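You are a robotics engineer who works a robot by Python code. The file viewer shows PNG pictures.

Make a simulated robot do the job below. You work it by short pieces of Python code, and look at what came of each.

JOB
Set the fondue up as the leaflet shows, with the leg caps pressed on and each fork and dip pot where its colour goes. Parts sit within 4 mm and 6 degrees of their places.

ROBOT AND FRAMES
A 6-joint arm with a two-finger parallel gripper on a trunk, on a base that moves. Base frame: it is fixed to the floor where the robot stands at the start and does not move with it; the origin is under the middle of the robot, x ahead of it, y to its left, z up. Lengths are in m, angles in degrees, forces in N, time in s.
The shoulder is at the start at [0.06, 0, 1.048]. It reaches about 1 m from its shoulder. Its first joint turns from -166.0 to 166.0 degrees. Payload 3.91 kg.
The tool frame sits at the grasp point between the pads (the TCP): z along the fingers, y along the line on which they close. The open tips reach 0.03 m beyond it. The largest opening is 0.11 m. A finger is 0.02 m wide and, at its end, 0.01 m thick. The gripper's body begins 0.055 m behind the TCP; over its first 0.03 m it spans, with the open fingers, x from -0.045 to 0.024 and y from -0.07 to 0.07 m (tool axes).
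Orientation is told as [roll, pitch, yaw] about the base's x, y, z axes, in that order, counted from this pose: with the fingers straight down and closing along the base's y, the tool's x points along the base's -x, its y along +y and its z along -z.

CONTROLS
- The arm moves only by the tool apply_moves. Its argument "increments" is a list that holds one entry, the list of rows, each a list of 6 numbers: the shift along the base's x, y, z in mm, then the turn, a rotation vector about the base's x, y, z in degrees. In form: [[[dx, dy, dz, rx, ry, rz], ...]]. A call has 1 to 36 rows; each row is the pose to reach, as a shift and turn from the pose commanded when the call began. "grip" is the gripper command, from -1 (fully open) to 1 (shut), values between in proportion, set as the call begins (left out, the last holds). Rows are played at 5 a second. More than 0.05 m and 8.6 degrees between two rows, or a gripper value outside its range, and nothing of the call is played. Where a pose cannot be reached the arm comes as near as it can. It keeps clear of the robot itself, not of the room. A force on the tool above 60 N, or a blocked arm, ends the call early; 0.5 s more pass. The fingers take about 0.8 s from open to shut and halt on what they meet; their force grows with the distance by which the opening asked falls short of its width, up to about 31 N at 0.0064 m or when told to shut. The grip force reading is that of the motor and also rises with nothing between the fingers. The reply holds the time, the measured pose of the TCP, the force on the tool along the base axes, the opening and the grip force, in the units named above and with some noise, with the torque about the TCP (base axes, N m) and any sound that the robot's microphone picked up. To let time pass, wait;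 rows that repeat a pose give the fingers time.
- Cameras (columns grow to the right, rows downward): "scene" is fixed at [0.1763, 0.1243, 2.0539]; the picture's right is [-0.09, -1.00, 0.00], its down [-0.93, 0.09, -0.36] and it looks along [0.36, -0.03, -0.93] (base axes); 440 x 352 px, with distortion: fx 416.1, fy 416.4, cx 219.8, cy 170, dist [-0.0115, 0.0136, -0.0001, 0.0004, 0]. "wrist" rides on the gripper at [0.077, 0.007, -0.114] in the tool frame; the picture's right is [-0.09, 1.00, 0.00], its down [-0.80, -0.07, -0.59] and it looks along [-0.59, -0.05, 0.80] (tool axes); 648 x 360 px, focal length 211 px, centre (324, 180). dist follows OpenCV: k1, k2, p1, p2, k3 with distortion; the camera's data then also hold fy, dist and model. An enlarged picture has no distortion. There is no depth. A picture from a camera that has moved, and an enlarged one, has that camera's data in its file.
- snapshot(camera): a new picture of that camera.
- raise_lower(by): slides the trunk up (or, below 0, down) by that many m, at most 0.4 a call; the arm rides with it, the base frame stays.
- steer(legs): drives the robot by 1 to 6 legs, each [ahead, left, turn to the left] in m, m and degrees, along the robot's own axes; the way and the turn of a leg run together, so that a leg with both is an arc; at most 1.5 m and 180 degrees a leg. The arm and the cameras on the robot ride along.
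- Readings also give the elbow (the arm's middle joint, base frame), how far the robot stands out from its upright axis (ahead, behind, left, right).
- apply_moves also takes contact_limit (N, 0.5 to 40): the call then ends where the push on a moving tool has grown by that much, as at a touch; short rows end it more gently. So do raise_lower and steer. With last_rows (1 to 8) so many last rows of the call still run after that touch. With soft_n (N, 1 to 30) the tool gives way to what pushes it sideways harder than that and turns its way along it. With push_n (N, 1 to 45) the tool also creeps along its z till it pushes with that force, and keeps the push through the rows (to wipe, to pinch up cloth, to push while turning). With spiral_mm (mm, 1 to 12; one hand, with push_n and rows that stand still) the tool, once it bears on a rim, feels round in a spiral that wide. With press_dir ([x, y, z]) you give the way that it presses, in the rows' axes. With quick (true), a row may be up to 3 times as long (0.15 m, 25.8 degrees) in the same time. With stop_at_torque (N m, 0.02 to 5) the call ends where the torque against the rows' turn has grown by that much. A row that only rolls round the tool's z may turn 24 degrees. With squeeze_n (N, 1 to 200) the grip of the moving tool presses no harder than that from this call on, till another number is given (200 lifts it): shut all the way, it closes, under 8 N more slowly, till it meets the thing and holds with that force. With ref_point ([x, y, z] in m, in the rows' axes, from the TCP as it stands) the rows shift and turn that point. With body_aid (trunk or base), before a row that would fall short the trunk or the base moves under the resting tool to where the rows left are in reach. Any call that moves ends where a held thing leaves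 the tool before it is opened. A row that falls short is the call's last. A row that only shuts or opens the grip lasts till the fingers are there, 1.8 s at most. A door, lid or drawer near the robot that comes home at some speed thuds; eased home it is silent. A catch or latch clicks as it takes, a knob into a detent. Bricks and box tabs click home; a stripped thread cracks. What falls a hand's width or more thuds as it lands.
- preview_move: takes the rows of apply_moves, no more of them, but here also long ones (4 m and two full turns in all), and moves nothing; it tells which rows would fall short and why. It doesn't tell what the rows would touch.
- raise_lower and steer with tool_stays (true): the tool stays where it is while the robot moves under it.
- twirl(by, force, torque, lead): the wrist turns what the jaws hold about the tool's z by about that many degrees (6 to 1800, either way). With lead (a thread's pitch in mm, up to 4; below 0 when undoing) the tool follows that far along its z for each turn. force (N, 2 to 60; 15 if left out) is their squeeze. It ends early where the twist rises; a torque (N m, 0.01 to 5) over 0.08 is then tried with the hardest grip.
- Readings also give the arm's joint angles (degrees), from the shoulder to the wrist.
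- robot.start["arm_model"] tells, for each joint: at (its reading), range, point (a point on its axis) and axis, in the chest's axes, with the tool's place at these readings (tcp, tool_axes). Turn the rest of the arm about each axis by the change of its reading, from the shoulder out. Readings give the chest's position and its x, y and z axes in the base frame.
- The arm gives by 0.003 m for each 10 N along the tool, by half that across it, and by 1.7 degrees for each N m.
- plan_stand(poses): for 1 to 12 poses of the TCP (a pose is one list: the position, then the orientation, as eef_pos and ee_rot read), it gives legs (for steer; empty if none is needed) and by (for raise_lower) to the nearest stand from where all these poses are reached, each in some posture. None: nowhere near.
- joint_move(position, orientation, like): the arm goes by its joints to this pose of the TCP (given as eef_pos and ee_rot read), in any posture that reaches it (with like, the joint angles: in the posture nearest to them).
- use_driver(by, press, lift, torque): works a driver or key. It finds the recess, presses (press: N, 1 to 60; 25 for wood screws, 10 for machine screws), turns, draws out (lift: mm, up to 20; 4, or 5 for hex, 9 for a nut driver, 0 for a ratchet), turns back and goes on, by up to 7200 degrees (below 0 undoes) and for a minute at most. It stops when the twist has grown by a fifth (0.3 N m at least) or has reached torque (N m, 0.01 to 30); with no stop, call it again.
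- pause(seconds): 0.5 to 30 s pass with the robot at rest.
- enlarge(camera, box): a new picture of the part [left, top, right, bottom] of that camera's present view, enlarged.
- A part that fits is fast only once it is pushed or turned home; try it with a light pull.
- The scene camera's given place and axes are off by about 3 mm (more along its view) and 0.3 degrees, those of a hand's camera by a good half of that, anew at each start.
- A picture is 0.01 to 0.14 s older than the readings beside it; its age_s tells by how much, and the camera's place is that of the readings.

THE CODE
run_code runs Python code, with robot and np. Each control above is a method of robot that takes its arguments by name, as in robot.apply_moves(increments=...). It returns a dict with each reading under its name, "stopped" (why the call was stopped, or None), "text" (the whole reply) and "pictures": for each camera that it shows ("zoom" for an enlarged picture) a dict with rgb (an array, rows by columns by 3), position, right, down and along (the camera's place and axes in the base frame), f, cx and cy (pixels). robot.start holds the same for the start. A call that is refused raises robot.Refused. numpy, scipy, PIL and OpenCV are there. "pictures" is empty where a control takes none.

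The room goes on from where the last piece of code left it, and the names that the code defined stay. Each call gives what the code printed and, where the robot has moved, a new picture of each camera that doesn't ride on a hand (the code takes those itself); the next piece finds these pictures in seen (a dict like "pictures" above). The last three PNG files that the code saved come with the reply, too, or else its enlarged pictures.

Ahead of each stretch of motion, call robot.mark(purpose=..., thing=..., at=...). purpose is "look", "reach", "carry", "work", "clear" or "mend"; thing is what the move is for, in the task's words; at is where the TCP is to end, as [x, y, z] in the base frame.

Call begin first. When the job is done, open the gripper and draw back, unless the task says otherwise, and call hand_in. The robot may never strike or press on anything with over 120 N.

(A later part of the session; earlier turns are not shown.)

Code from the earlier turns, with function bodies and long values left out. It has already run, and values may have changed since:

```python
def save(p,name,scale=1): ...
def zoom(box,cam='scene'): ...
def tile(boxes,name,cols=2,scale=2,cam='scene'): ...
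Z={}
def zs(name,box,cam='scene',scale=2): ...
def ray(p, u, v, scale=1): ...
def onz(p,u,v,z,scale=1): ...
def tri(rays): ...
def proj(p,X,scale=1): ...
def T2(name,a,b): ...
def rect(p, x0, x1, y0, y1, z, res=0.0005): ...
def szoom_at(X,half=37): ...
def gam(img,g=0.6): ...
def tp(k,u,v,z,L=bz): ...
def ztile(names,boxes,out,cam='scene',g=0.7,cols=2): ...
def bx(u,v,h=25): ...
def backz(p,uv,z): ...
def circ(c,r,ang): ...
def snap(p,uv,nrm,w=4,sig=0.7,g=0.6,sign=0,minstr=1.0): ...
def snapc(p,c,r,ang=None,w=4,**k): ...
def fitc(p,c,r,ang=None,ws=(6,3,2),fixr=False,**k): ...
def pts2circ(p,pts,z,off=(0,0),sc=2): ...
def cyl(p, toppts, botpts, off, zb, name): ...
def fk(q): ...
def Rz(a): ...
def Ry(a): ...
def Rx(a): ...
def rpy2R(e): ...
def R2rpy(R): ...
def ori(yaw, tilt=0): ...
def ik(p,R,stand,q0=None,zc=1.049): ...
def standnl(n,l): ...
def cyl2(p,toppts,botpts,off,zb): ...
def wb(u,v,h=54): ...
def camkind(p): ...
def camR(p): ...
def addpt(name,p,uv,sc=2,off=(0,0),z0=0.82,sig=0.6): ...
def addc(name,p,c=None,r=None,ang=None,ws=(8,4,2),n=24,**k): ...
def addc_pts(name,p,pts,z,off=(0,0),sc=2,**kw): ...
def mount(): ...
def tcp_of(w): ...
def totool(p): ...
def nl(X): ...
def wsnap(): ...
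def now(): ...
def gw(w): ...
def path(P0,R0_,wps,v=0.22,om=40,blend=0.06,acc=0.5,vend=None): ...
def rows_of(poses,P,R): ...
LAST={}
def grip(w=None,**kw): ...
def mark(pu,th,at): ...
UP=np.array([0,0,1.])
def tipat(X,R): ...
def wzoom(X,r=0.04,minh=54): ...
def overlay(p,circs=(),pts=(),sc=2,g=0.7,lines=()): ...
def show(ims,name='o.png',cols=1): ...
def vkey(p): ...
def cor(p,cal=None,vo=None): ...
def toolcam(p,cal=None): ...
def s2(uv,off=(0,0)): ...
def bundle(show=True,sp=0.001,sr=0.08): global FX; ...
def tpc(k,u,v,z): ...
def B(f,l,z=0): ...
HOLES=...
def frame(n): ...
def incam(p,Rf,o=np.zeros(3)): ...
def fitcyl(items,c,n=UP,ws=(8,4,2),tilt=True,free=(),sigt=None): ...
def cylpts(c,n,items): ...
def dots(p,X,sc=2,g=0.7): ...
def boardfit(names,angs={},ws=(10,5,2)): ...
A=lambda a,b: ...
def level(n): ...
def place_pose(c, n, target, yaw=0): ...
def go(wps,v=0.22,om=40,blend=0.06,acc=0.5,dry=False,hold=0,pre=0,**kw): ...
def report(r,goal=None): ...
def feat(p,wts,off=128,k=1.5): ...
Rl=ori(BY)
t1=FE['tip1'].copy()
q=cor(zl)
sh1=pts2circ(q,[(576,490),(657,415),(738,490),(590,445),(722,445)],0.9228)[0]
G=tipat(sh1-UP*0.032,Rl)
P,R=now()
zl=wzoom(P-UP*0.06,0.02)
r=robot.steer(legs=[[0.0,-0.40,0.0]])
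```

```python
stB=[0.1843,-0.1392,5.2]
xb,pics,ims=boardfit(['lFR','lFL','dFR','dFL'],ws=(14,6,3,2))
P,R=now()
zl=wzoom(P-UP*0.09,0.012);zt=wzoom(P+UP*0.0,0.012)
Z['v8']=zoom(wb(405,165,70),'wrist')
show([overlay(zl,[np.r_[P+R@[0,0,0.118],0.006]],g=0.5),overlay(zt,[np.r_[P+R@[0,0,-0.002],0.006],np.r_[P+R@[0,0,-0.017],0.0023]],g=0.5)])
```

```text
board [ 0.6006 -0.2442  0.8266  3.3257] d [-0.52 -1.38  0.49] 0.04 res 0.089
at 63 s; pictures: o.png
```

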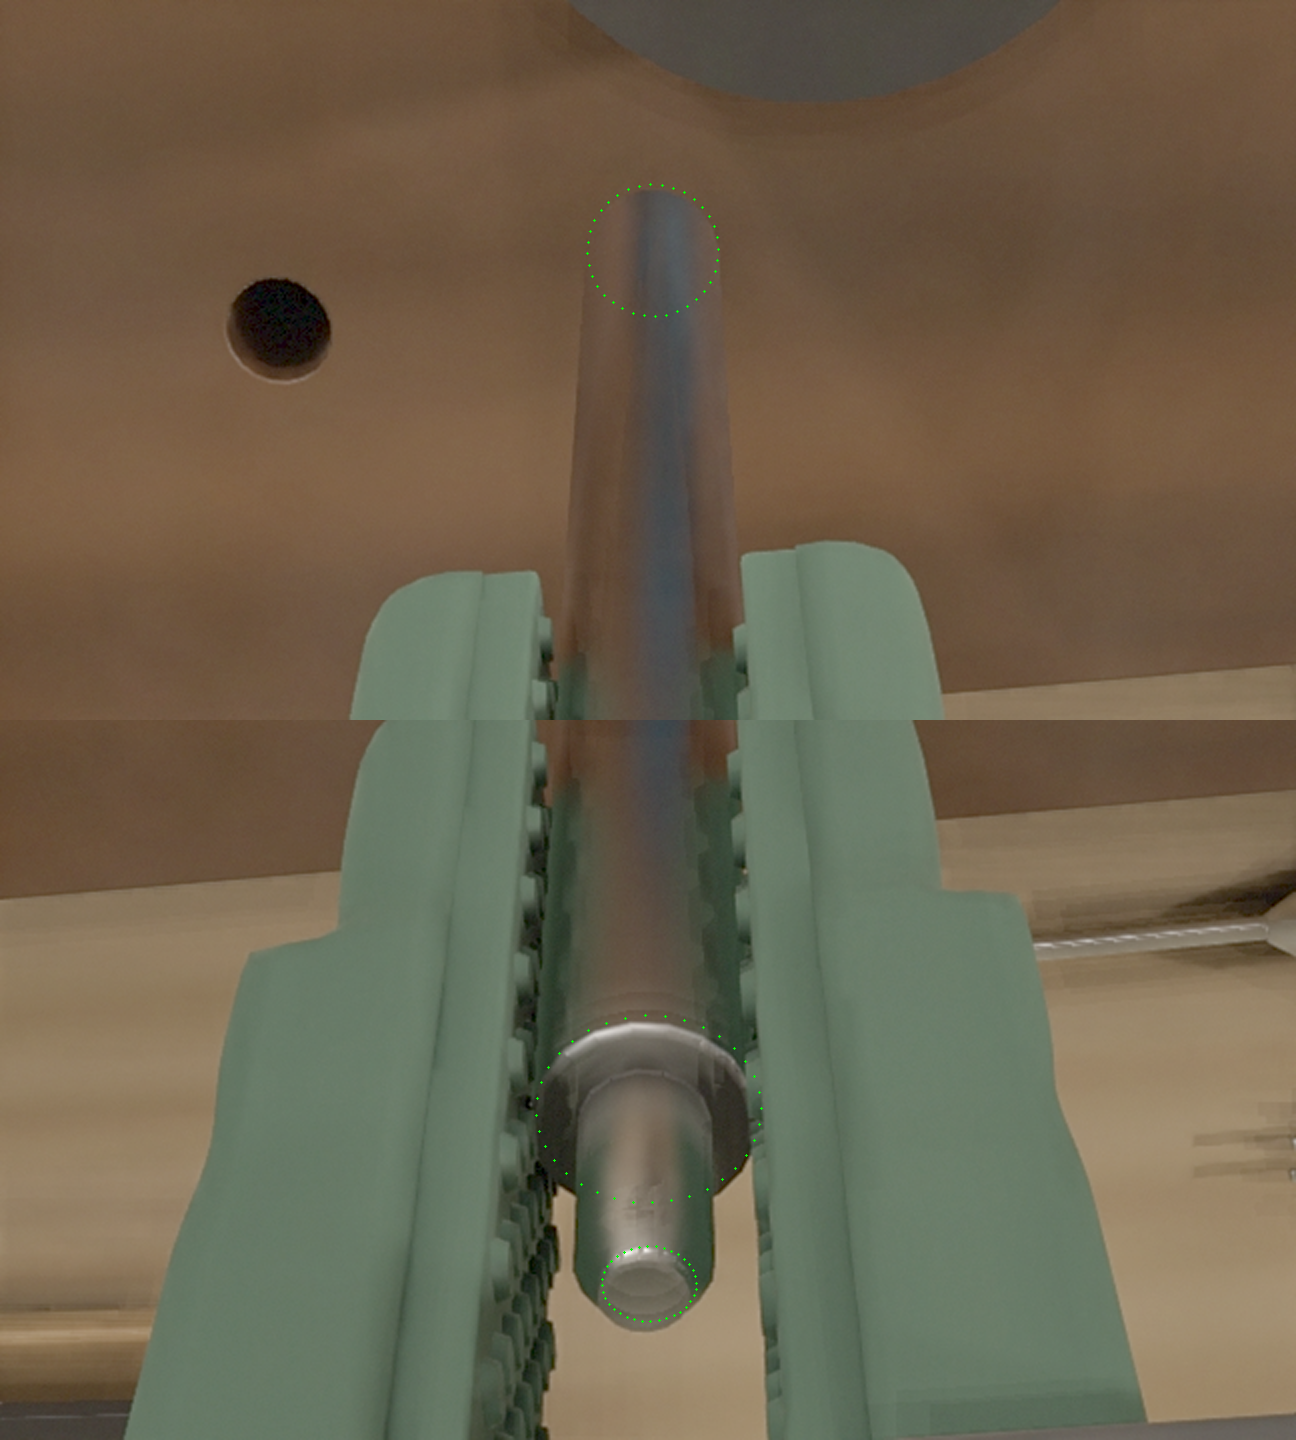

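```python
def Bx(xb,f,l,z=0): return xb[:3]+Rz(xb[3])@np.array([f,l,z])
legb=np.array([-0.0003,-0.0001,0.118])
Hp=Bx(xb,.068,-.068,0.007)-Rl@legb
mark('carry','leg',Hp-UP*0.025)
go([(Hp+UP*0.025,Rl,0.025),(Hp,Rl)],v=0.15)
def legcheck(hole,names,**kw):
    global xb,zl
    xb,pics,ims=boardfit(names,**kw)
    P,R=now();T=Bx(xb,*HOLES[hole][:2]);b=P+R@legb
    zl=zoom(wb(*proj(cor(wsnap()),b)[0],27),'wrist')
    print('foot-hole mm',((b-T)*1000).round(2),'tilt',np.degrees(R[:2,2]).round(2))
    show([overlay(zl,[np.r_[b,0.006],np.r_[T,0.0062]],g=0.5)])
    return T,b
T,b=legcheck('lFR',['lFL','dFR','dFL'])
```

```text
t=64.8 tcp=[ 0.6729 -0.3063  0.9511] rpy=[ 0.05 -0.06  3.13] F=[0.4, 0.1, -0.6] M=[0.02, -0.02, 0.04] w=0.0109 gf=31.0 q=[18.8, 36.0, 0.0, 93.5, 0.1, 50.3, -16.7] err=[ 0.8  1.8 -0.5] [ 0.05 -0.06 -0.16]
board [ 0.6012 -0.2425  0.8261  3.338 ] d [ 0.14  0.35 -0.  ] 0.05 res 0.101
foot-hole mm [0.24 0.14 6.99] tilt [0.06 0.05]
at 65 s; pictures: scene, o.png
```

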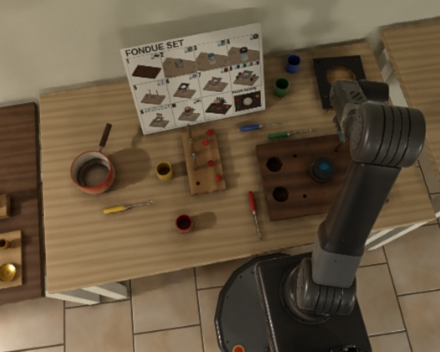

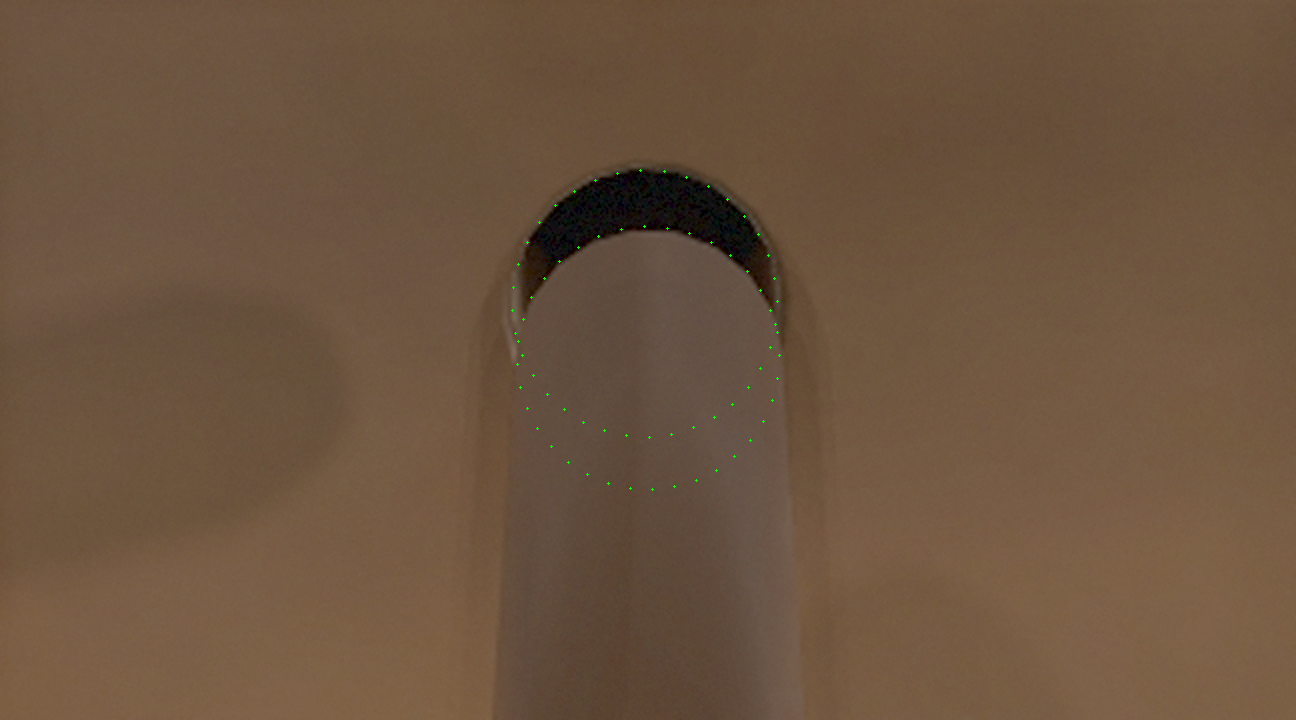

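```python
P,R=now();d=T-b;d[0]-=0.0001
mark('carry','leg',P+d-UP*0.018)
go([(P+d+UP*0.003,R,0.002),(P+d-UP*0.024,R)],v=0.03,contact_limit=6)
T,b=legcheck('lFR',['lFL','dFR','dFL'])
```

```text
t=66.1 tcp=[ 0.6723 -0.3071  0.9418] rpy=[-0.03 -0.07  3.02] F=[0.2, 0.0, -1.0] M=[-0.02, -0.01, 0.0] w=0.0109 gf=30.6 q=[18.8, 37.1, 0.0, 93.9, 0.1, 48.9, -16.8] err=[-0.2 -0.7 21.7] [-0.08 -0.01 -0.11]
  >> ["stopped in row 4: the force on the tool changed by as much as was asked; the commanded pose now lies on the row's line, as far along as the tool got"]
board [ 0.6015 -0.2428  0.8267  3.2612] d [0.37 0.01 0.65] -0.03 res 0.1
foot-hole mm [-0.46 -0.38 -2.94] tilt [ 0.07 -0.02]
at 66 s; pictures: scene, o.png
```

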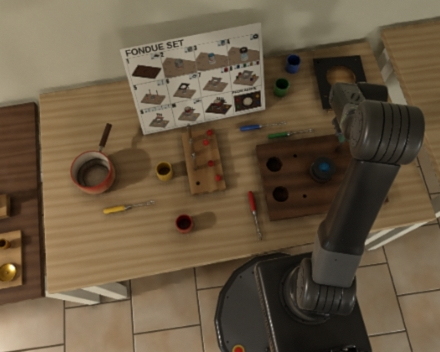

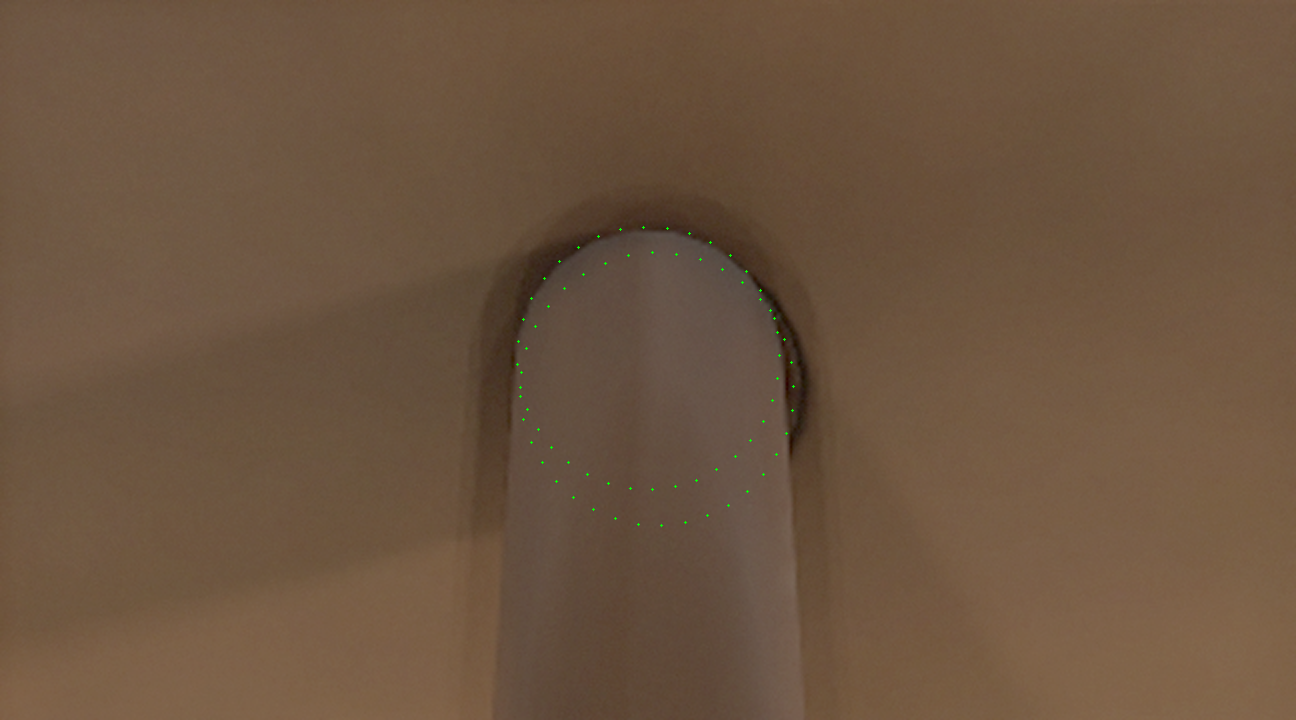

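```python
P,R=now()
foot=backz(cor(zl),proj(cor(zl),b),T[2])[0];print((foot-T)*1000, R.T@(foot-P))
legb=R.T@(foot-P)
d=T-foot+[0,0.0001,0]
rows=[list(d*1000+[0,0,0.3])+[0,0,0]]+[list(d*1000+[0,0,-z])+[0,0,0] for z in (0,3,8,13,18,22)]
report(robot.apply_moves(increments=[[[float(x) for x in r] for r in rows]],contact_limit=8))
T,b=legcheck('lFR',['lFL','dFR','dFL'])
```

```text
[-1.425 -0.351  0.   ] [ 0.0007 -0.      0.1151]
t=67.8 tcp=[ 0.6738 -0.307   0.9216] rpy=[-0.12 -0.27  3.12] F=[0.7, 0.2, 4.5] M=[0.03, -0.09, 0.0] w=0.0109 gf=30.9 q=[18.7, 39.3, 0.0, 94.5, 0.1, 46.0, -16.7]
board [ 0.6016 -0.2438  0.8265  3.3457] d [ 0.54 -0.95  0.43] 0.06 res 0.112
foot-hole mm [  0.22   0.4  -20.  ] tilt [ 0.27 -0.11]
at 68 s; pictures: scene, o.png
```

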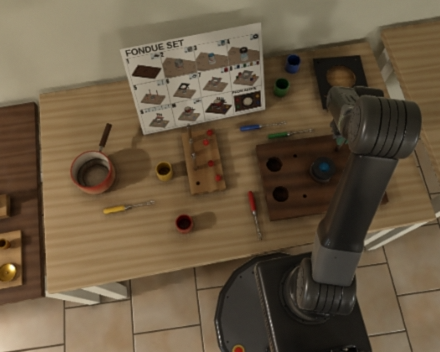

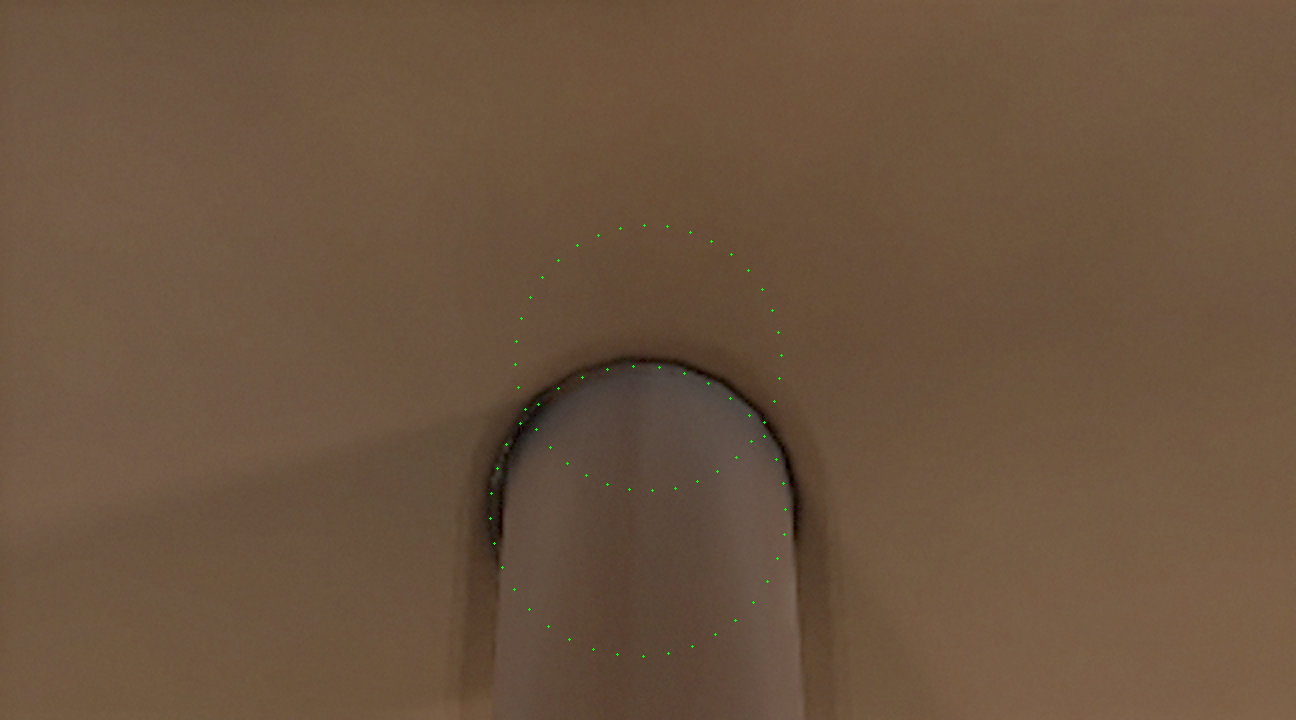

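```python
P,R=now()
mark('work','leg',P)
report(robot.apply_moves(increments=[[[0,0,-2.,0,0,0],[0,0,-4.,0,0,0]]],contact_limit=12))
T,b=legcheck('lFR',['lFL','dFR','dFL'])
P,R=now();zt=wzoom(P,0.012)
show([overlay(zt,[np.r_[P+R@[0,0,-0.002],0.006],np.r_[P+R@[0,0,-0.017],0.0023]],g=0.5)])
```

```text
t=68.5 tcp=[ 0.6738 -0.3071  0.9215] rpy=[-0.09 -0.28  3.13] F=[0.3, 0.5, 15.5] M=[0.06, 0.04, 0.02] w=0.0109 gf=31.4 q=[18.8, 39.5, 0.0, 94.3, 0.1, 46.0, -16.8]
board [ 0.6017 -0.2438  0.8264  3.3457] d [ 0.62 -0.96  0.34] 0.06 res 0.109
foot-hole mm [  0.19   0.37 -20.  ] tilt [ 0.29 -0.07]
at 69 s; pictures: scene, o.png
```

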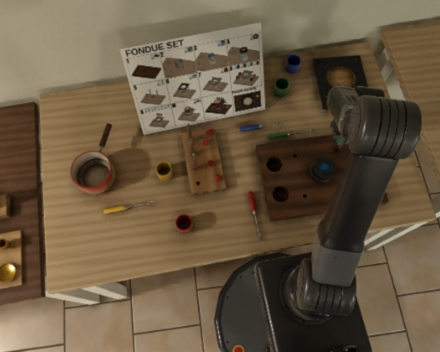

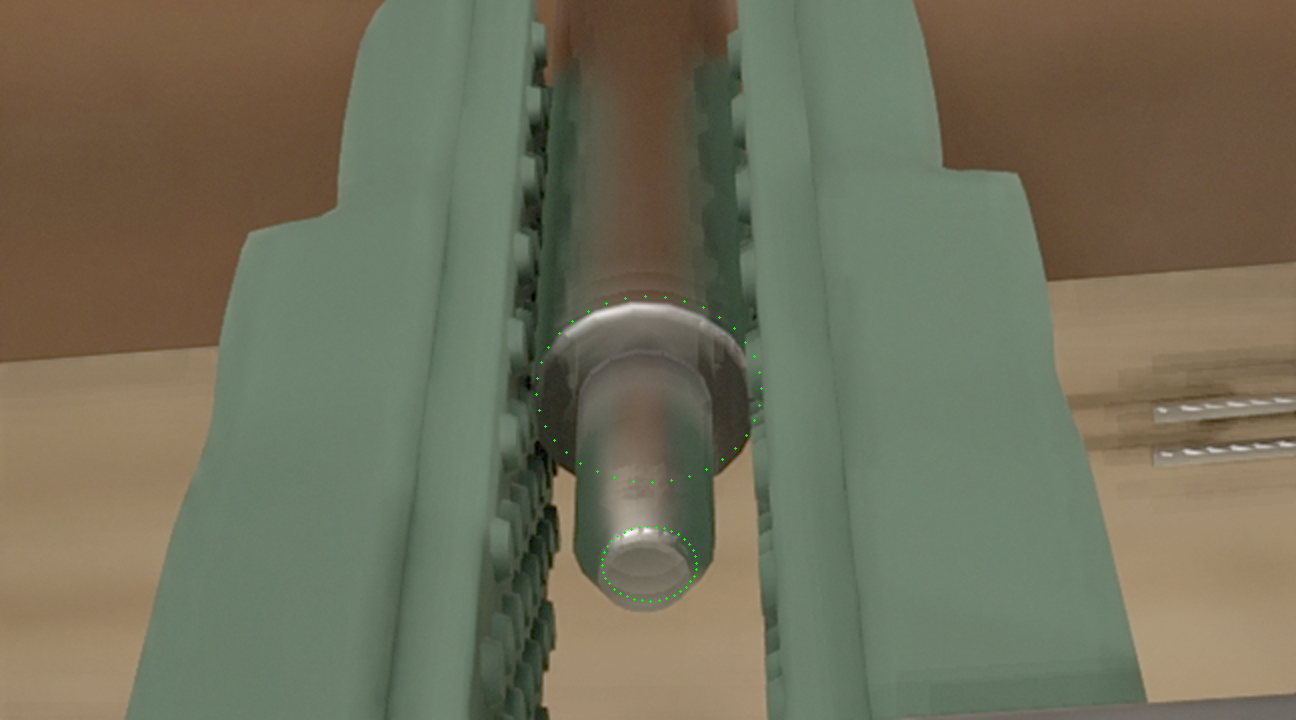

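```python
def release(w,up=0.0,**kw):
    return report(robot.apply_moves(increments=[[[0,0,float(up*1000),0,0,0]]],grip=gw(w),**kw))
P,R=now()
mark('clear','leg',P+UP*0.06)
release(0.032,0.004)
LEGS=[sh1+np.array([0.0501,0.0042,0])*i for i in range(4)]
def to_leg(i):
    P,R=now();G=tipat(LEGS[i]-UP*0.032,Rl);Hh=G+UP*0.058
    mark('reach','leg',G)
    go([(P+UP*0.085,None,0.03),(Hh+[0,-0.04,0.012],Rl,0.04),(Hh,Rl)])
    return see_leg(i)
def see_leg(i):
    global zl
    zl=zoom(wb(*proj(cor(wsnap()),LEGS[i]-UP*0.02)[0],54),'wrist')
    c,r,res,e=fitc(cor(zl),LEGS[i],0.006,ang=A(95,275),ws=(14,7,3,2),fixr=True)
    print('shoulder',c,((c-LEGS[i])*1000).round(1),res)
    show([overlay(zl,[np.r_[c,0.006],np.r_[c+UP*0.015,0.0023],np.r_[c[:2],0.8215,0.006]],g=0.6)])
    return c
c=to_leg(1)
```

```text
t=69.4 tcp=[ 0.6744 -0.3071  0.9204] rpy=[ 0.   -0.12  3.05] F=[-0.3, 0.8, -0.8] M=[0.02, 0.0, -0.01] w=0.0319 gf=0.1 q=[18.8, 39.5, 0.0, 94.5, 0.1, 45.9, -16.9]
t=73.6 tcp=[0.6545 0.1527 0.9772] rpy=[ 0.1  -0.2   3.62] F=[0.3, 0.1, -0.3] M=[-0.02, 0.01, -0.02] w=0.0319 gf=0.1 q=[-37.1, 37.4, 0.0, 85.5, 0.1, 56.9, 38.7] err=[ 0.5  1.  -1.6] [ 0.12 -0.19  0.33]
shoulder [0.6551 0.1505 0.9228] [ 1.2 -1.2  0. ] 0.02407292614582798
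at 74 s; pictures: scene, o.png
```

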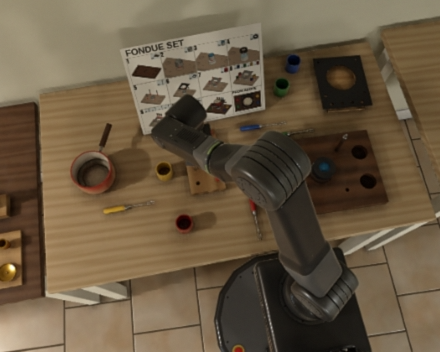

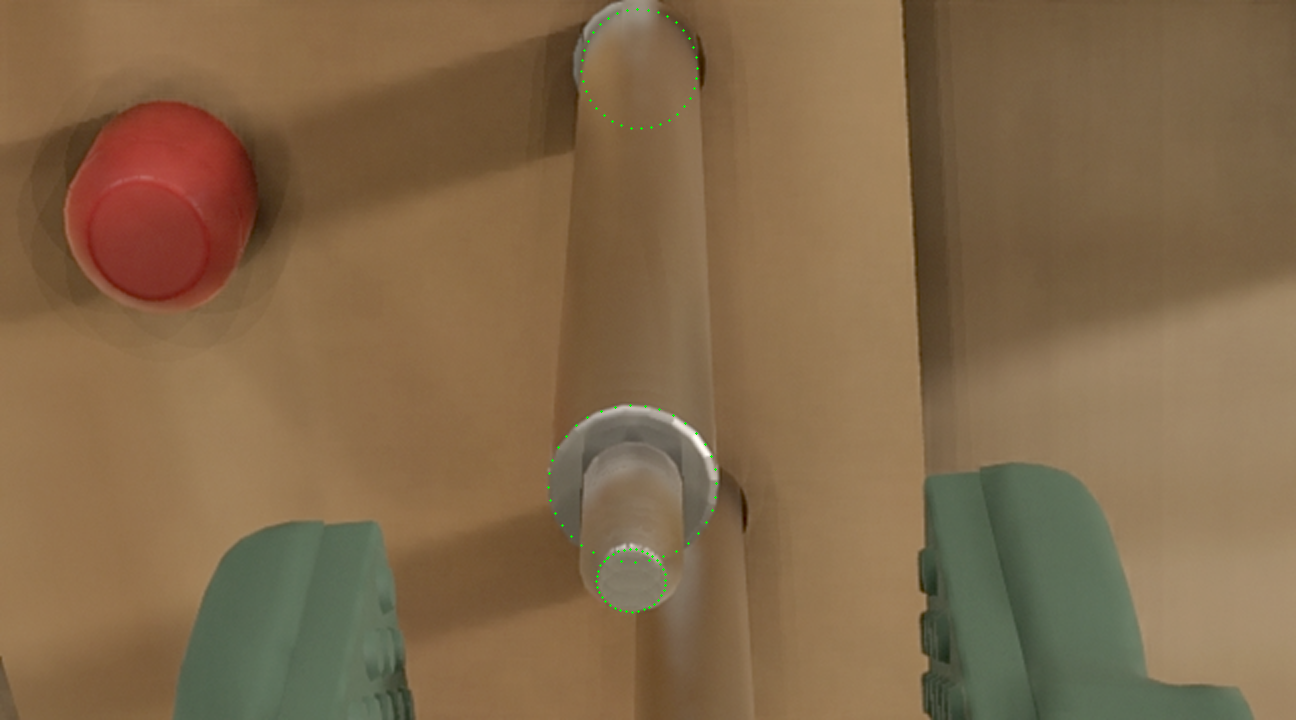

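```python
def carry_leg(c,hole,names,lift=0.095):
    global legb
    G=tipat(c-UP*0.032+[-0.0007,0,0],Rl)
    mark('reach','leg',G)
    go([(G,Rl)],v=0.1)
    grip(None)
    P,R=now();legb=np.array([0,0,0.1151])
    Hp=B(*HOLES[hole][:2],0.006)-Rl@legb
    mark('carry','leg',Hp-UP*0.026)
    go([(P+UP*lift,None,0.05),(Hp+UP*0.07,Rl,0.05),(Hp,Rl)])
    return see_foot(hole,names)
def see_foot(hole,names,**kw):
    global xb,zl,legb
    xb,pics,ims=boardfit(names,ws=(14,6,3,2),**kw)
    P,R=now();T=Bx(xb,*HOLES[hole][:2]);b=P+R@legb
    zl=zoom(wb(*proj(cor(wsnap()),b)[0],54),'wrist')
    a0=np.degrees(np.arctan2(R[1,0],R[0,0]))
    b2,r,res,e=fitc(cor(zl),b,0.006,ang=A(a0-60,a0+60),ws=(7,4,2),fixr=True,sign=-1)
    T2,r,res2,e=fitc(cor(zl),T,0.0064,ang=A(a0-70,a0+70),ws=(4,2),fixr=True,sign=1)
    print('foot in tool',(R.T@(b2-P)*1000).round(2),round(res,3),'hole local',((T2-T)*1000).round(2),round(res2,3),'foot-hole mm',((b2-T2)*1000).round(2),'tilt',np.degrees(R[:2,2]).round(2))
    im=overlay(zl,[np.r_[b2,0.006],np.r_[T2,0.0064]],g=0.5,sc=4)[360:1080,648:1944]
    show([im])
    return T2,b2
T,b=carry_leg(c,'lNR',['lNL','dNR','dNL'])
```

```text
t=74.8 tcp=[0.6546 0.1498 0.9189] rpy=[-0.05  0.33  3.04] F=[0.2, -0.1, 0.3] M=[-0.01, 0.01, -0.01] w=0.0319 gf=0.0 q=[-36.7, 42.8, 0.0, 87.7, 0.3, 49.7, 38.6] err=[ 0.2 -0.8 -1.9] [-0.07  0.33 -0.25]
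t=75.8 tcp=[0.6544 0.1499 0.9192] rpy=[-0.08  0.35  3.04] F=[0.0, 0.2, 1.1] M=[0.0, 0.02, -0.01] w=0.0109 gf=30.7 q=[-36.8, 42.7, 0.0, 87.7, 0.3, 49.8, 38.7]
  >> ['mean force: [0.07, -0.03, 0.55]']
t=80.2 tcp=[ 0.5375 -0.3155  0.9481] rpy=[-0.07 -0.02  3.41] F=[0.5, -1.5, 0.5] M=[0.0, 0.01, 0.0] w=0.0109 gf=30.7 q=[25.6, 25.5, 0.0, 113.2, -0.1, 41.3, -23.7] err=[ 0.4 -0.9  0.9] [-0.07 -0.02  0.12]
board [ 0.6013 -0.2425  0.8256  3.383 ] d [ 0.22  0.28 -0.53] 0.09 res 0.091
foot in tool [ -1.08   0.06 115.1 ] 0.023 hole local [0.14 0.06 0.  ] 0.074 foot-hole mm [ 1.05 -1.17  7.47] tilt [ 0.02 -0.07]
at 80 s; pictures: scene, o.png
```

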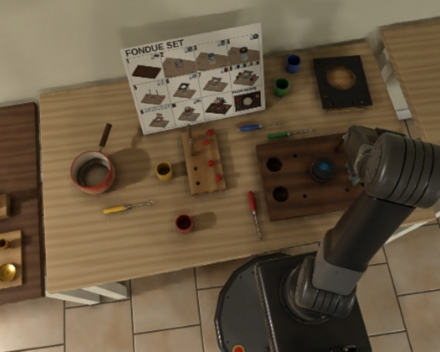

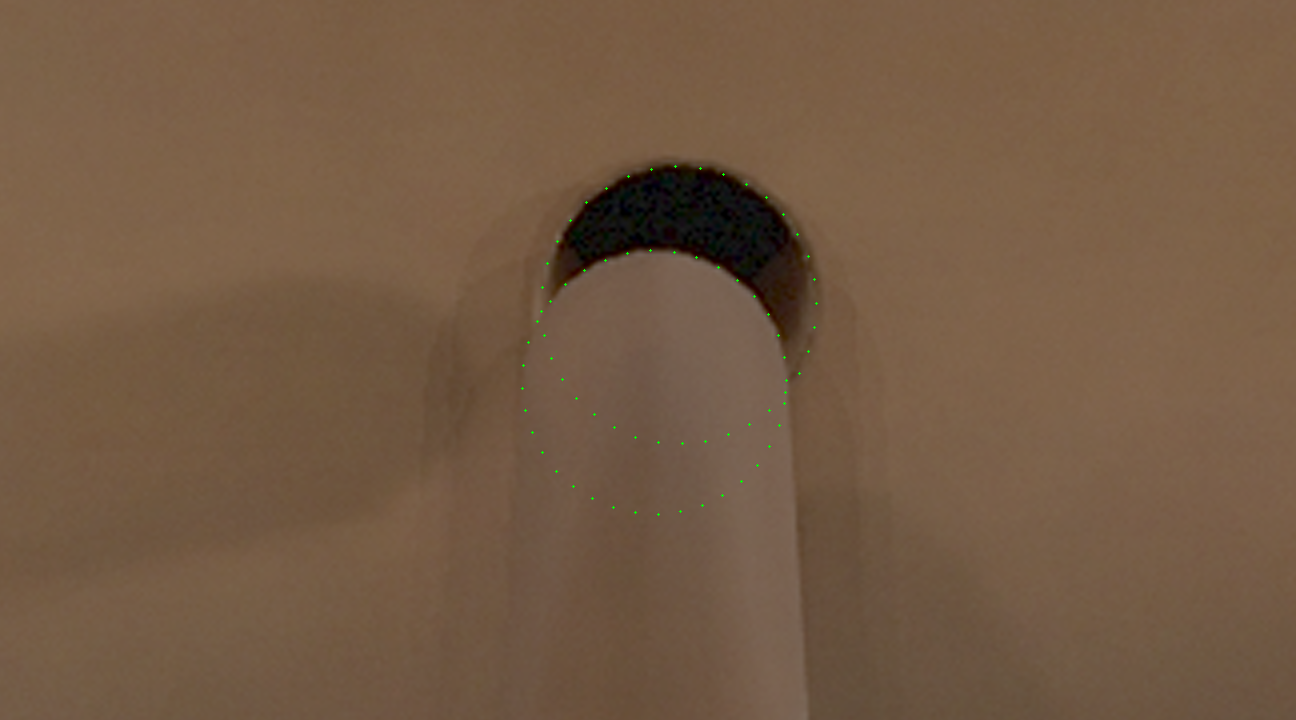

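```python
def put_leg(T,b,hole,names,lim=10):
    global xb
    P,R=now();d=(T-b)*1000;ft=R.T@(b-P)
    mark('carry','leg',P+(T-b)-UP*0.02)
    rows=[[d[0],d[1],d[2]+z,0,0,0] for z in (4,2,0,-3,-8,-13,-18,-21,-24)]
    report(robot.apply_moves(increments=[[[float(x) for x in r] for r in rows]],contact_limit=lim))
    xb,pics,ims=boardfit(names,ws=(14,6,3,2))
    P,R=now();T=Bx(xb,*HOLES[hole][:2]);b=P+R@ft
    print('foot-hole',((b-T)*1000).round(2))
    zl=zoom(wb(*proj(cor(wsnap()),T)[0],54),'wrist')
    show([overlay(zl,[np.r_[T,0.0064]],g=0.5,sc=4)[360:1080,648:1944]])
    return T,b
T,b=put_leg(T,b,'lNR',['lNL','dNR','dNL'])
```

```text
t=81.8 tcp=[ 0.5362 -0.3126  0.9426] rpy=[-0.24 -0.07  3.33] F=[-0.1, 0.7, -1.0] M=[-0.06, -0.01, 0.0] w=0.0109 gf=31.3 q=[25.3, 26.2, 0.0, 114.1, -0.2, 39.7, -23.3]
  >> ["stopped in row 5: the force on the tool changed by as much as was asked; the commanded pose now lies on the row's line, as far along as the tool got"]
board [ 0.6022 -0.2425  0.8274  3.3555] d [1.07 0.36 1.32] 0.07 res 0.095
foot-hole [-0.77  1.38  0.12]
at 82 s; pictures: scene, o.png
```

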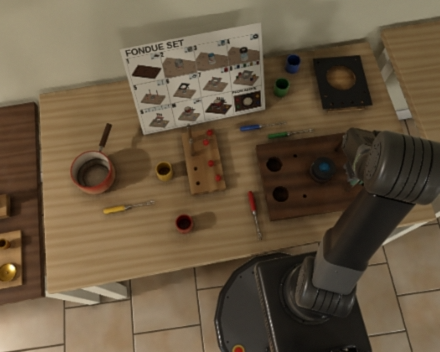

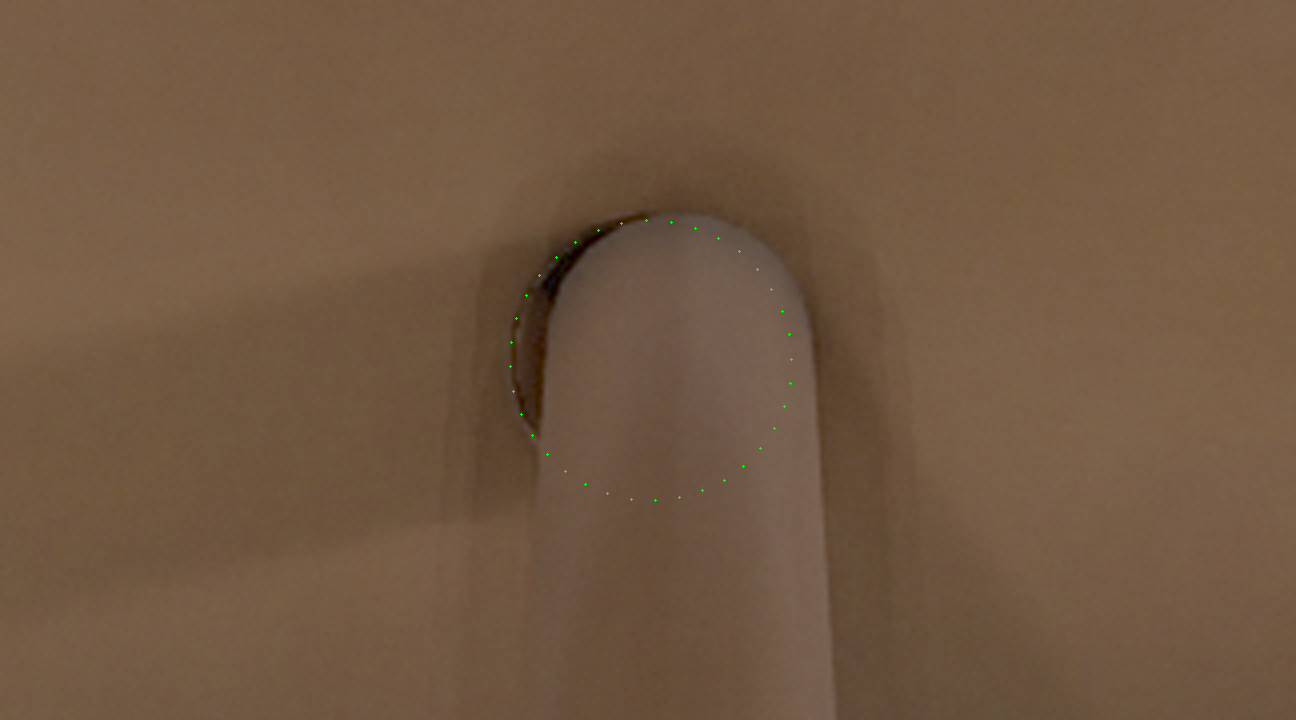

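```python
def slide_in(T,b,hole,names,lim=10):
    global xb
    P,R=now();d=(T-b)*1000;ft=R.T@(b-P)
    rows=[[d[0],d[1],z,0,0,0] for z in (0.3,0,-3,-8,-13,-18,-21,-24)]
    report(robot.apply_moves(increments=[[[float(x) for x in r] for r in rows]],contact_limit=lim))
    xb,pics,ims=boardfit(names,ws=(14,6,3,2))
    P,R=now();T=Bx(xb,*HOLES[hole][:2]);b=P+R@ft
    print('foot-hole',((b-T)*1000).round(2))
    zl=zoom(wb(*proj(cor(wsnap()),T)[0],54),'wrist')
    show([overlay(zl,[np.r_[T,0.0064]],g=0.5,sc=4)[360:1080,648:1944]])
    return T,b
T,b=slide_in(T,b,'lNR',['lNL','dNR','dNL'])
```

```text
t=84.2 tcp=[ 0.5368 -0.3139  0.9223] rpy=[-0.19 -0.14  3.32] F=[0.5, 0.3, 0.0] M=[-0.02, -0.07, -0.01] w=0.0109 gf=31.4 q=[25.4, 29.2, 0.0, 114.7, -0.2, 35.9, -23.4]
  >> ["stopped in row 8: the force on the tool changed by as much as was asked; the commanded pose now lies on the row's line, as far along as the tool got"]
board [ 0.6019 -0.2424  0.8268  3.2768] d [0.82 0.41 0.75] -0.01 res 0.085
foot-hole [  0.23   0.05 -19.63]
at 84 s; pictures: scene, o.png
```

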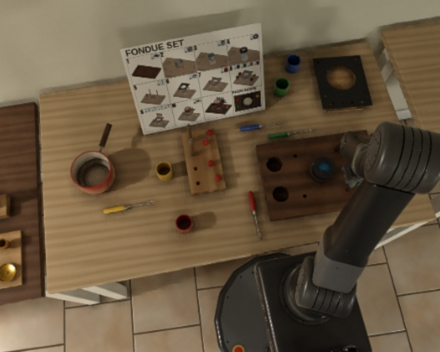

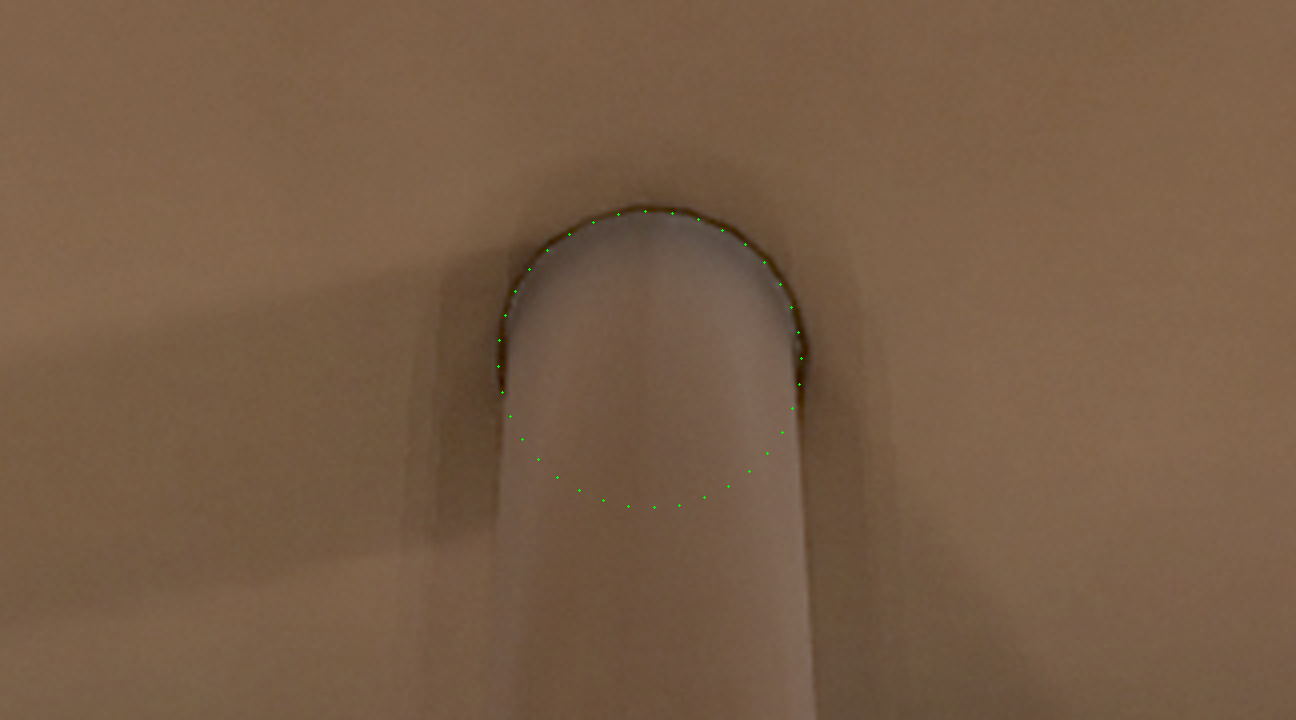

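```python
P,R=now()
mark('clear','leg',P+UP*0.06)
release(0.032)
c=to_leg(2)
```

```text
t=84.9 tcp=[ 0.5359 -0.3134  0.9212] rpy=[-0.2  -0.01  3.28] F=[0.6, -0.1, -0.5] M=[0.0, 0.02, 0.01] w=0.0319 gf=0.1 q=[25.4, 29.2, 0.0, 114.9, -0.3, 35.8, -23.4]
  >> ['mean force: [0.49, -0.23, 0.74]']
t=89.3 tcp=[0.7032 0.1537 0.9777] rpy=[ 0.16 -0.11  3.36] F=[0.2, 0.5, 0.7] M=[-0.02, 0.0, 0.01] w=0.0319 gf=0.1 q=[-33.7, 41.7, 0.0, 77.4, 0.2, 60.8, 35.4] err=[-0.9 -2.3 -1.1] [ 0.17 -0.1   0.07]
shoulder [0.7041 0.1538 0.9228] [ 0.  -2.1  0. ] 0.02316205843690307
at 89 s; pictures: scene, o.png
```

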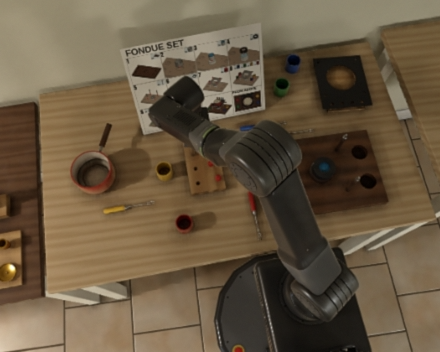

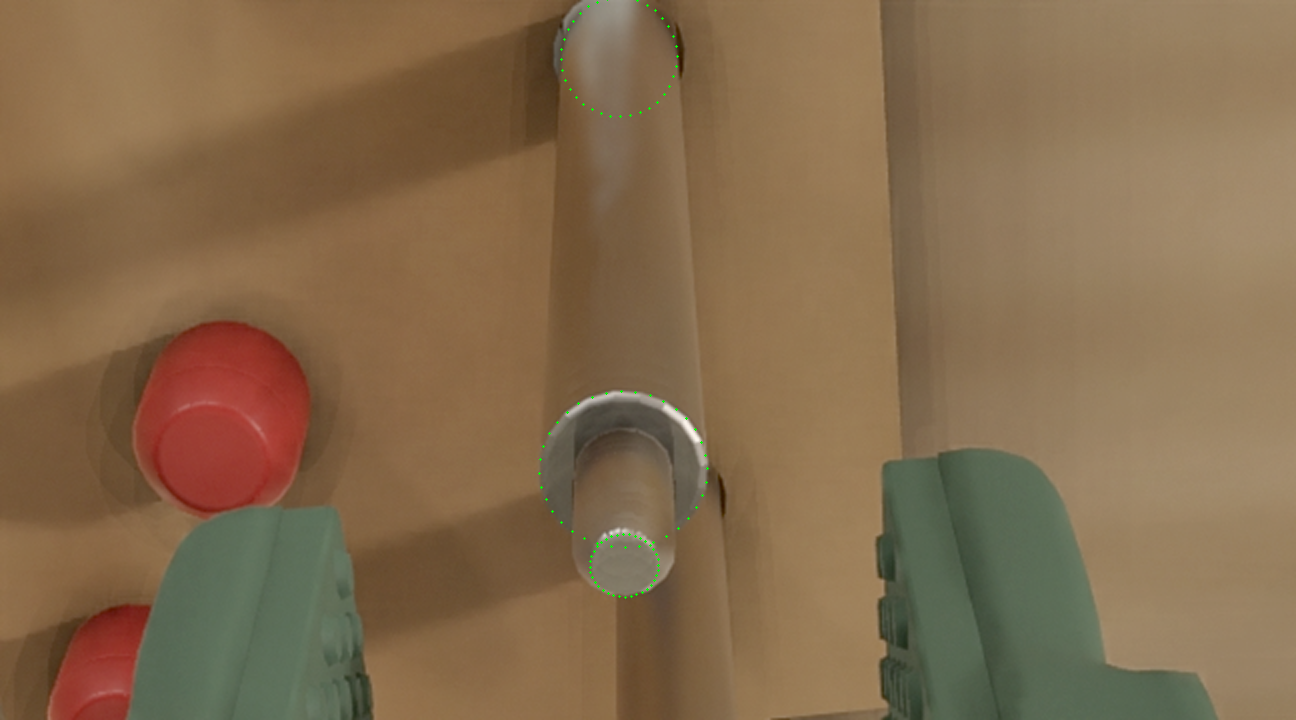

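```python
T,b=carry_leg(c,'lNL',['dNL','dNR','dFL'])
report(robot.pause(seconds=0.5))
T,b=see_foot('lNL',['dNL','dNR','dFL'])
```

```text
t=90.4 tcp=[0.7031 0.1547 0.9199] rpy=[ 0.1  -0.09  3.3 ] F=[-0.1, -0.2, 0.1] M=[-0.03, -0.03, 0.0] w=0.0319 gf=0.2 q=[-33.7, 46.6, 0.0, 79.5, 0.2, 53.7, 35.4] err=[-0.2  0.8 -0.9] [ 0.11 -0.08  0.01]
t=91.2 tcp=[0.7028 0.1546 0.9198] rpy=[ 0.02 -0.03  3.3 ] F=[-0.3, -0.5, -0.6] M=[-0.01, -0.03, 0.0] w=0.0111 gf=31.3 q=[-33.7, 46.6, 0.0, 79.5, 0.1, 53.8, 35.4]
  >> ['mean force: [0.08, 0.12, 0.26]']
t=95.4 tcp=[ 0.5304 -0.1771  0.9498] rpy=[ 0.15 -0.09  3.35] F=[0.2, 0.2, -0.6] M=[-0.01, -0.01, -0.04] w=0.0111 gf=31.1 q=[0.7, 20.0, 0.0, 121.7, 0.2, 38.3, 0.9] err=[1.1 1.8 2.6] [ 0.16 -0.08  0.06]
board [ 0.6026 -0.242   0.8259  3.2733] d [ 1.52  0.78 -0.22] -0.02 res 0.143
foot in tool [ -0.5   -0.02 115.1 ] 0.017 hole local [ 0.09 -0.09  0.  ] 0.031 foot-hole mm [0.19 1.39 8.83] tilt [0.08 0.16]
t=95.9 tcp=[ 0.5306 -0.177   0.9498] rpy=[ 0.16 -0.1   3.35] F=[-0.5, 0.4, -1.4] M=[-0.01, -0.02, 0.02] w=0.0111 gf=31.1 q=[0.7, 20.0, 0.0, 121.7, 0.3, 38.3, 0.9]
  >> ['mean force: [0.39, 0.14, -0.77]']
board [ 0.6025 -0.2421  0.826   3.269 ] d [ 1.44  0.72 -0.06] -0.02 res 0.14
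foot in tool [ -0.51  -0.03 115.1 ] 0.022 hole local [ 0.12 -0.07  0.  ] 0.059 foot-hole mm [0.37 1.55 8.68] tilt [0.09 0.17]
at 96 s; pictures: scene, o.png
```

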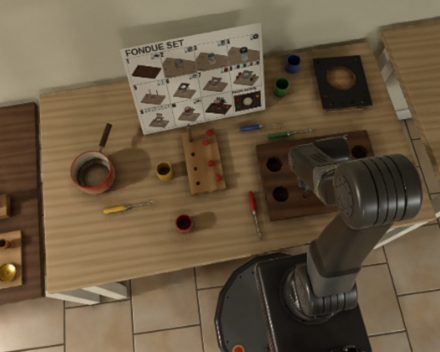

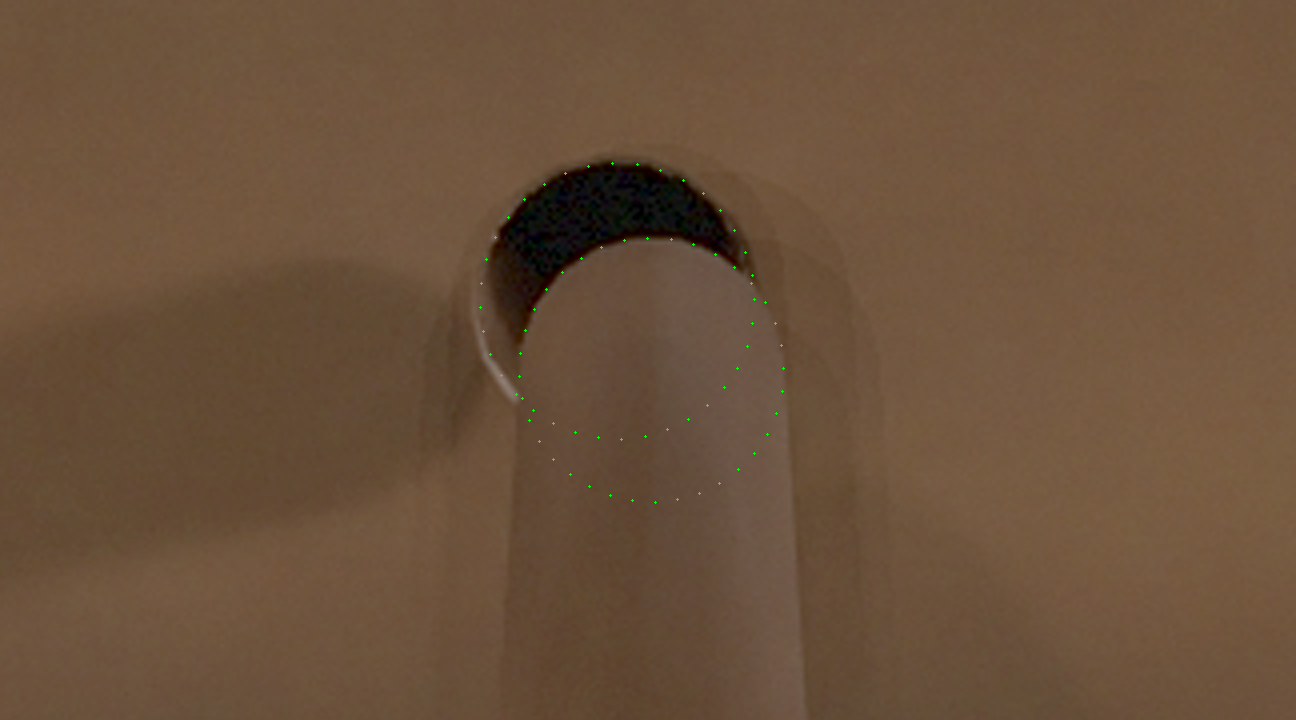

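```python
T,b=put_leg(T,b,'lNL',['dNL','dNR','dFL'])
```

```text
t=98.2 tcp=[ 0.5308 -0.1791  0.9234] rpy=[0.17 0.14 3.26] F=[-1.2, -0.2, 1.1] M=[0.03, 0.1, 0.03] w=0.0111 gf=31.3 q=[1.2, 24.8, 0.0, 122.8, 0.4, 32.6, 0.2]
  >> ["stopped in row 9: the force on the tool changed by as much as was asked; the commanded pose now lies on the row's line, as far along as the tool got"]
board [ 0.602  -0.2424  0.8268  3.202 ] d [0.92 0.39 0.73] -0.09 res 0.12
foot-hole [  0.66  -0.44 -18.53]
at 98 s; pictures: scene, o.png
```

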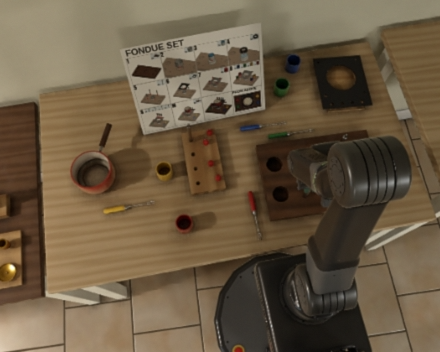

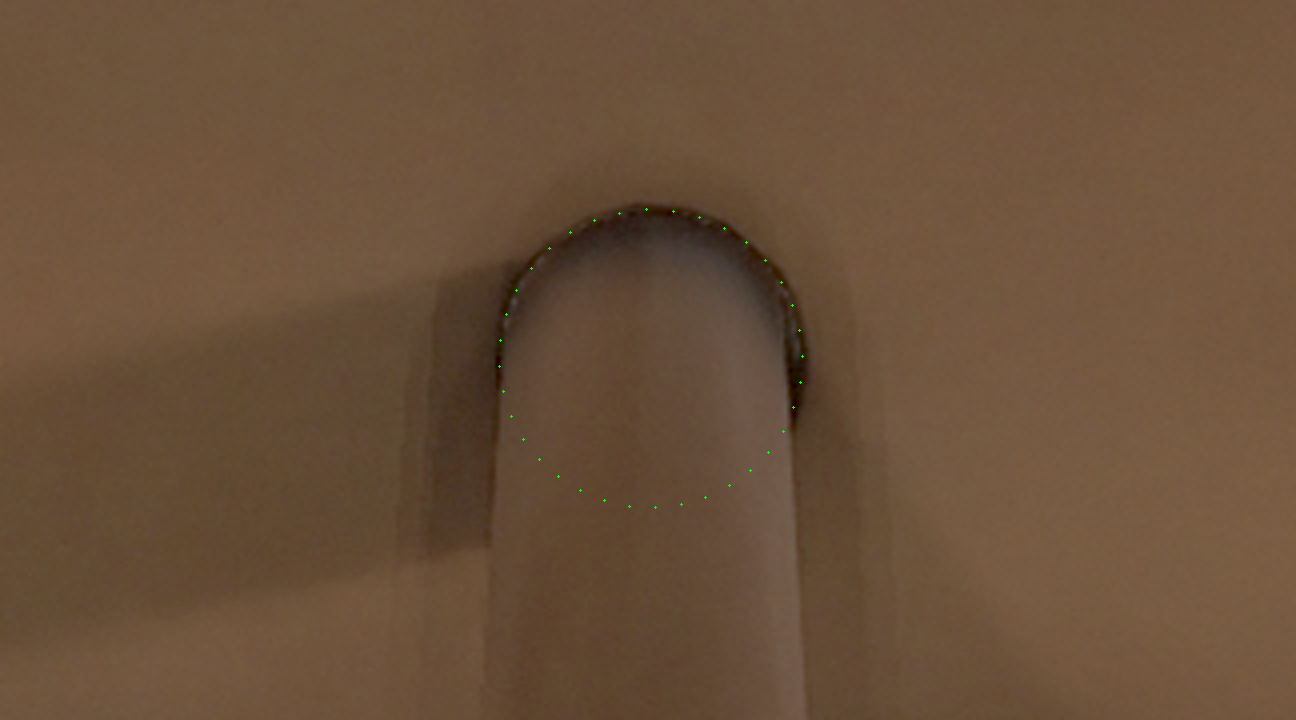

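```python
P,R=now()
mark('clear','leg',P+UP*0.06)
release(0.032)
LEGS[3]=LEGS[3]+[0,-0.002,0]
c=to_leg(3)
```

```text
t=98.9 tcp=[ 0.5304 -0.18    0.9226] rpy=[0.16 0.1  3.38] F=[0.5, -0.4, -0.2] M=[0.01, -0.03, 0.0] w=0.0321 gf=0.0 q=[1.2, 24.9, 0.0, 122.7, 0.5, 32.6, 0.2]
  >> ['mean force: [-0.51, -0.07, 0.48]']
t=102.9 tcp=[0.755  0.1574 0.978 ] rpy=[-0.33 -0.16  3.37] F=[-0.4, 0.6, 1.3] M=[-0.02, 0.03, 0.0] w=0.0321 gf=0.1 q=[-30.9, 46.7, 0.0, 68.0, -0.2, 65.3, 32.8] err=[ 0.9 -0.7 -0.8] [-0.32 -0.18  0.08]
shoulder [0.7555 0.1581 0.9228] [ 1.4 -0.1  0. ] 0.02425357682591528
at 103 s; pictures: scene, o.png
```

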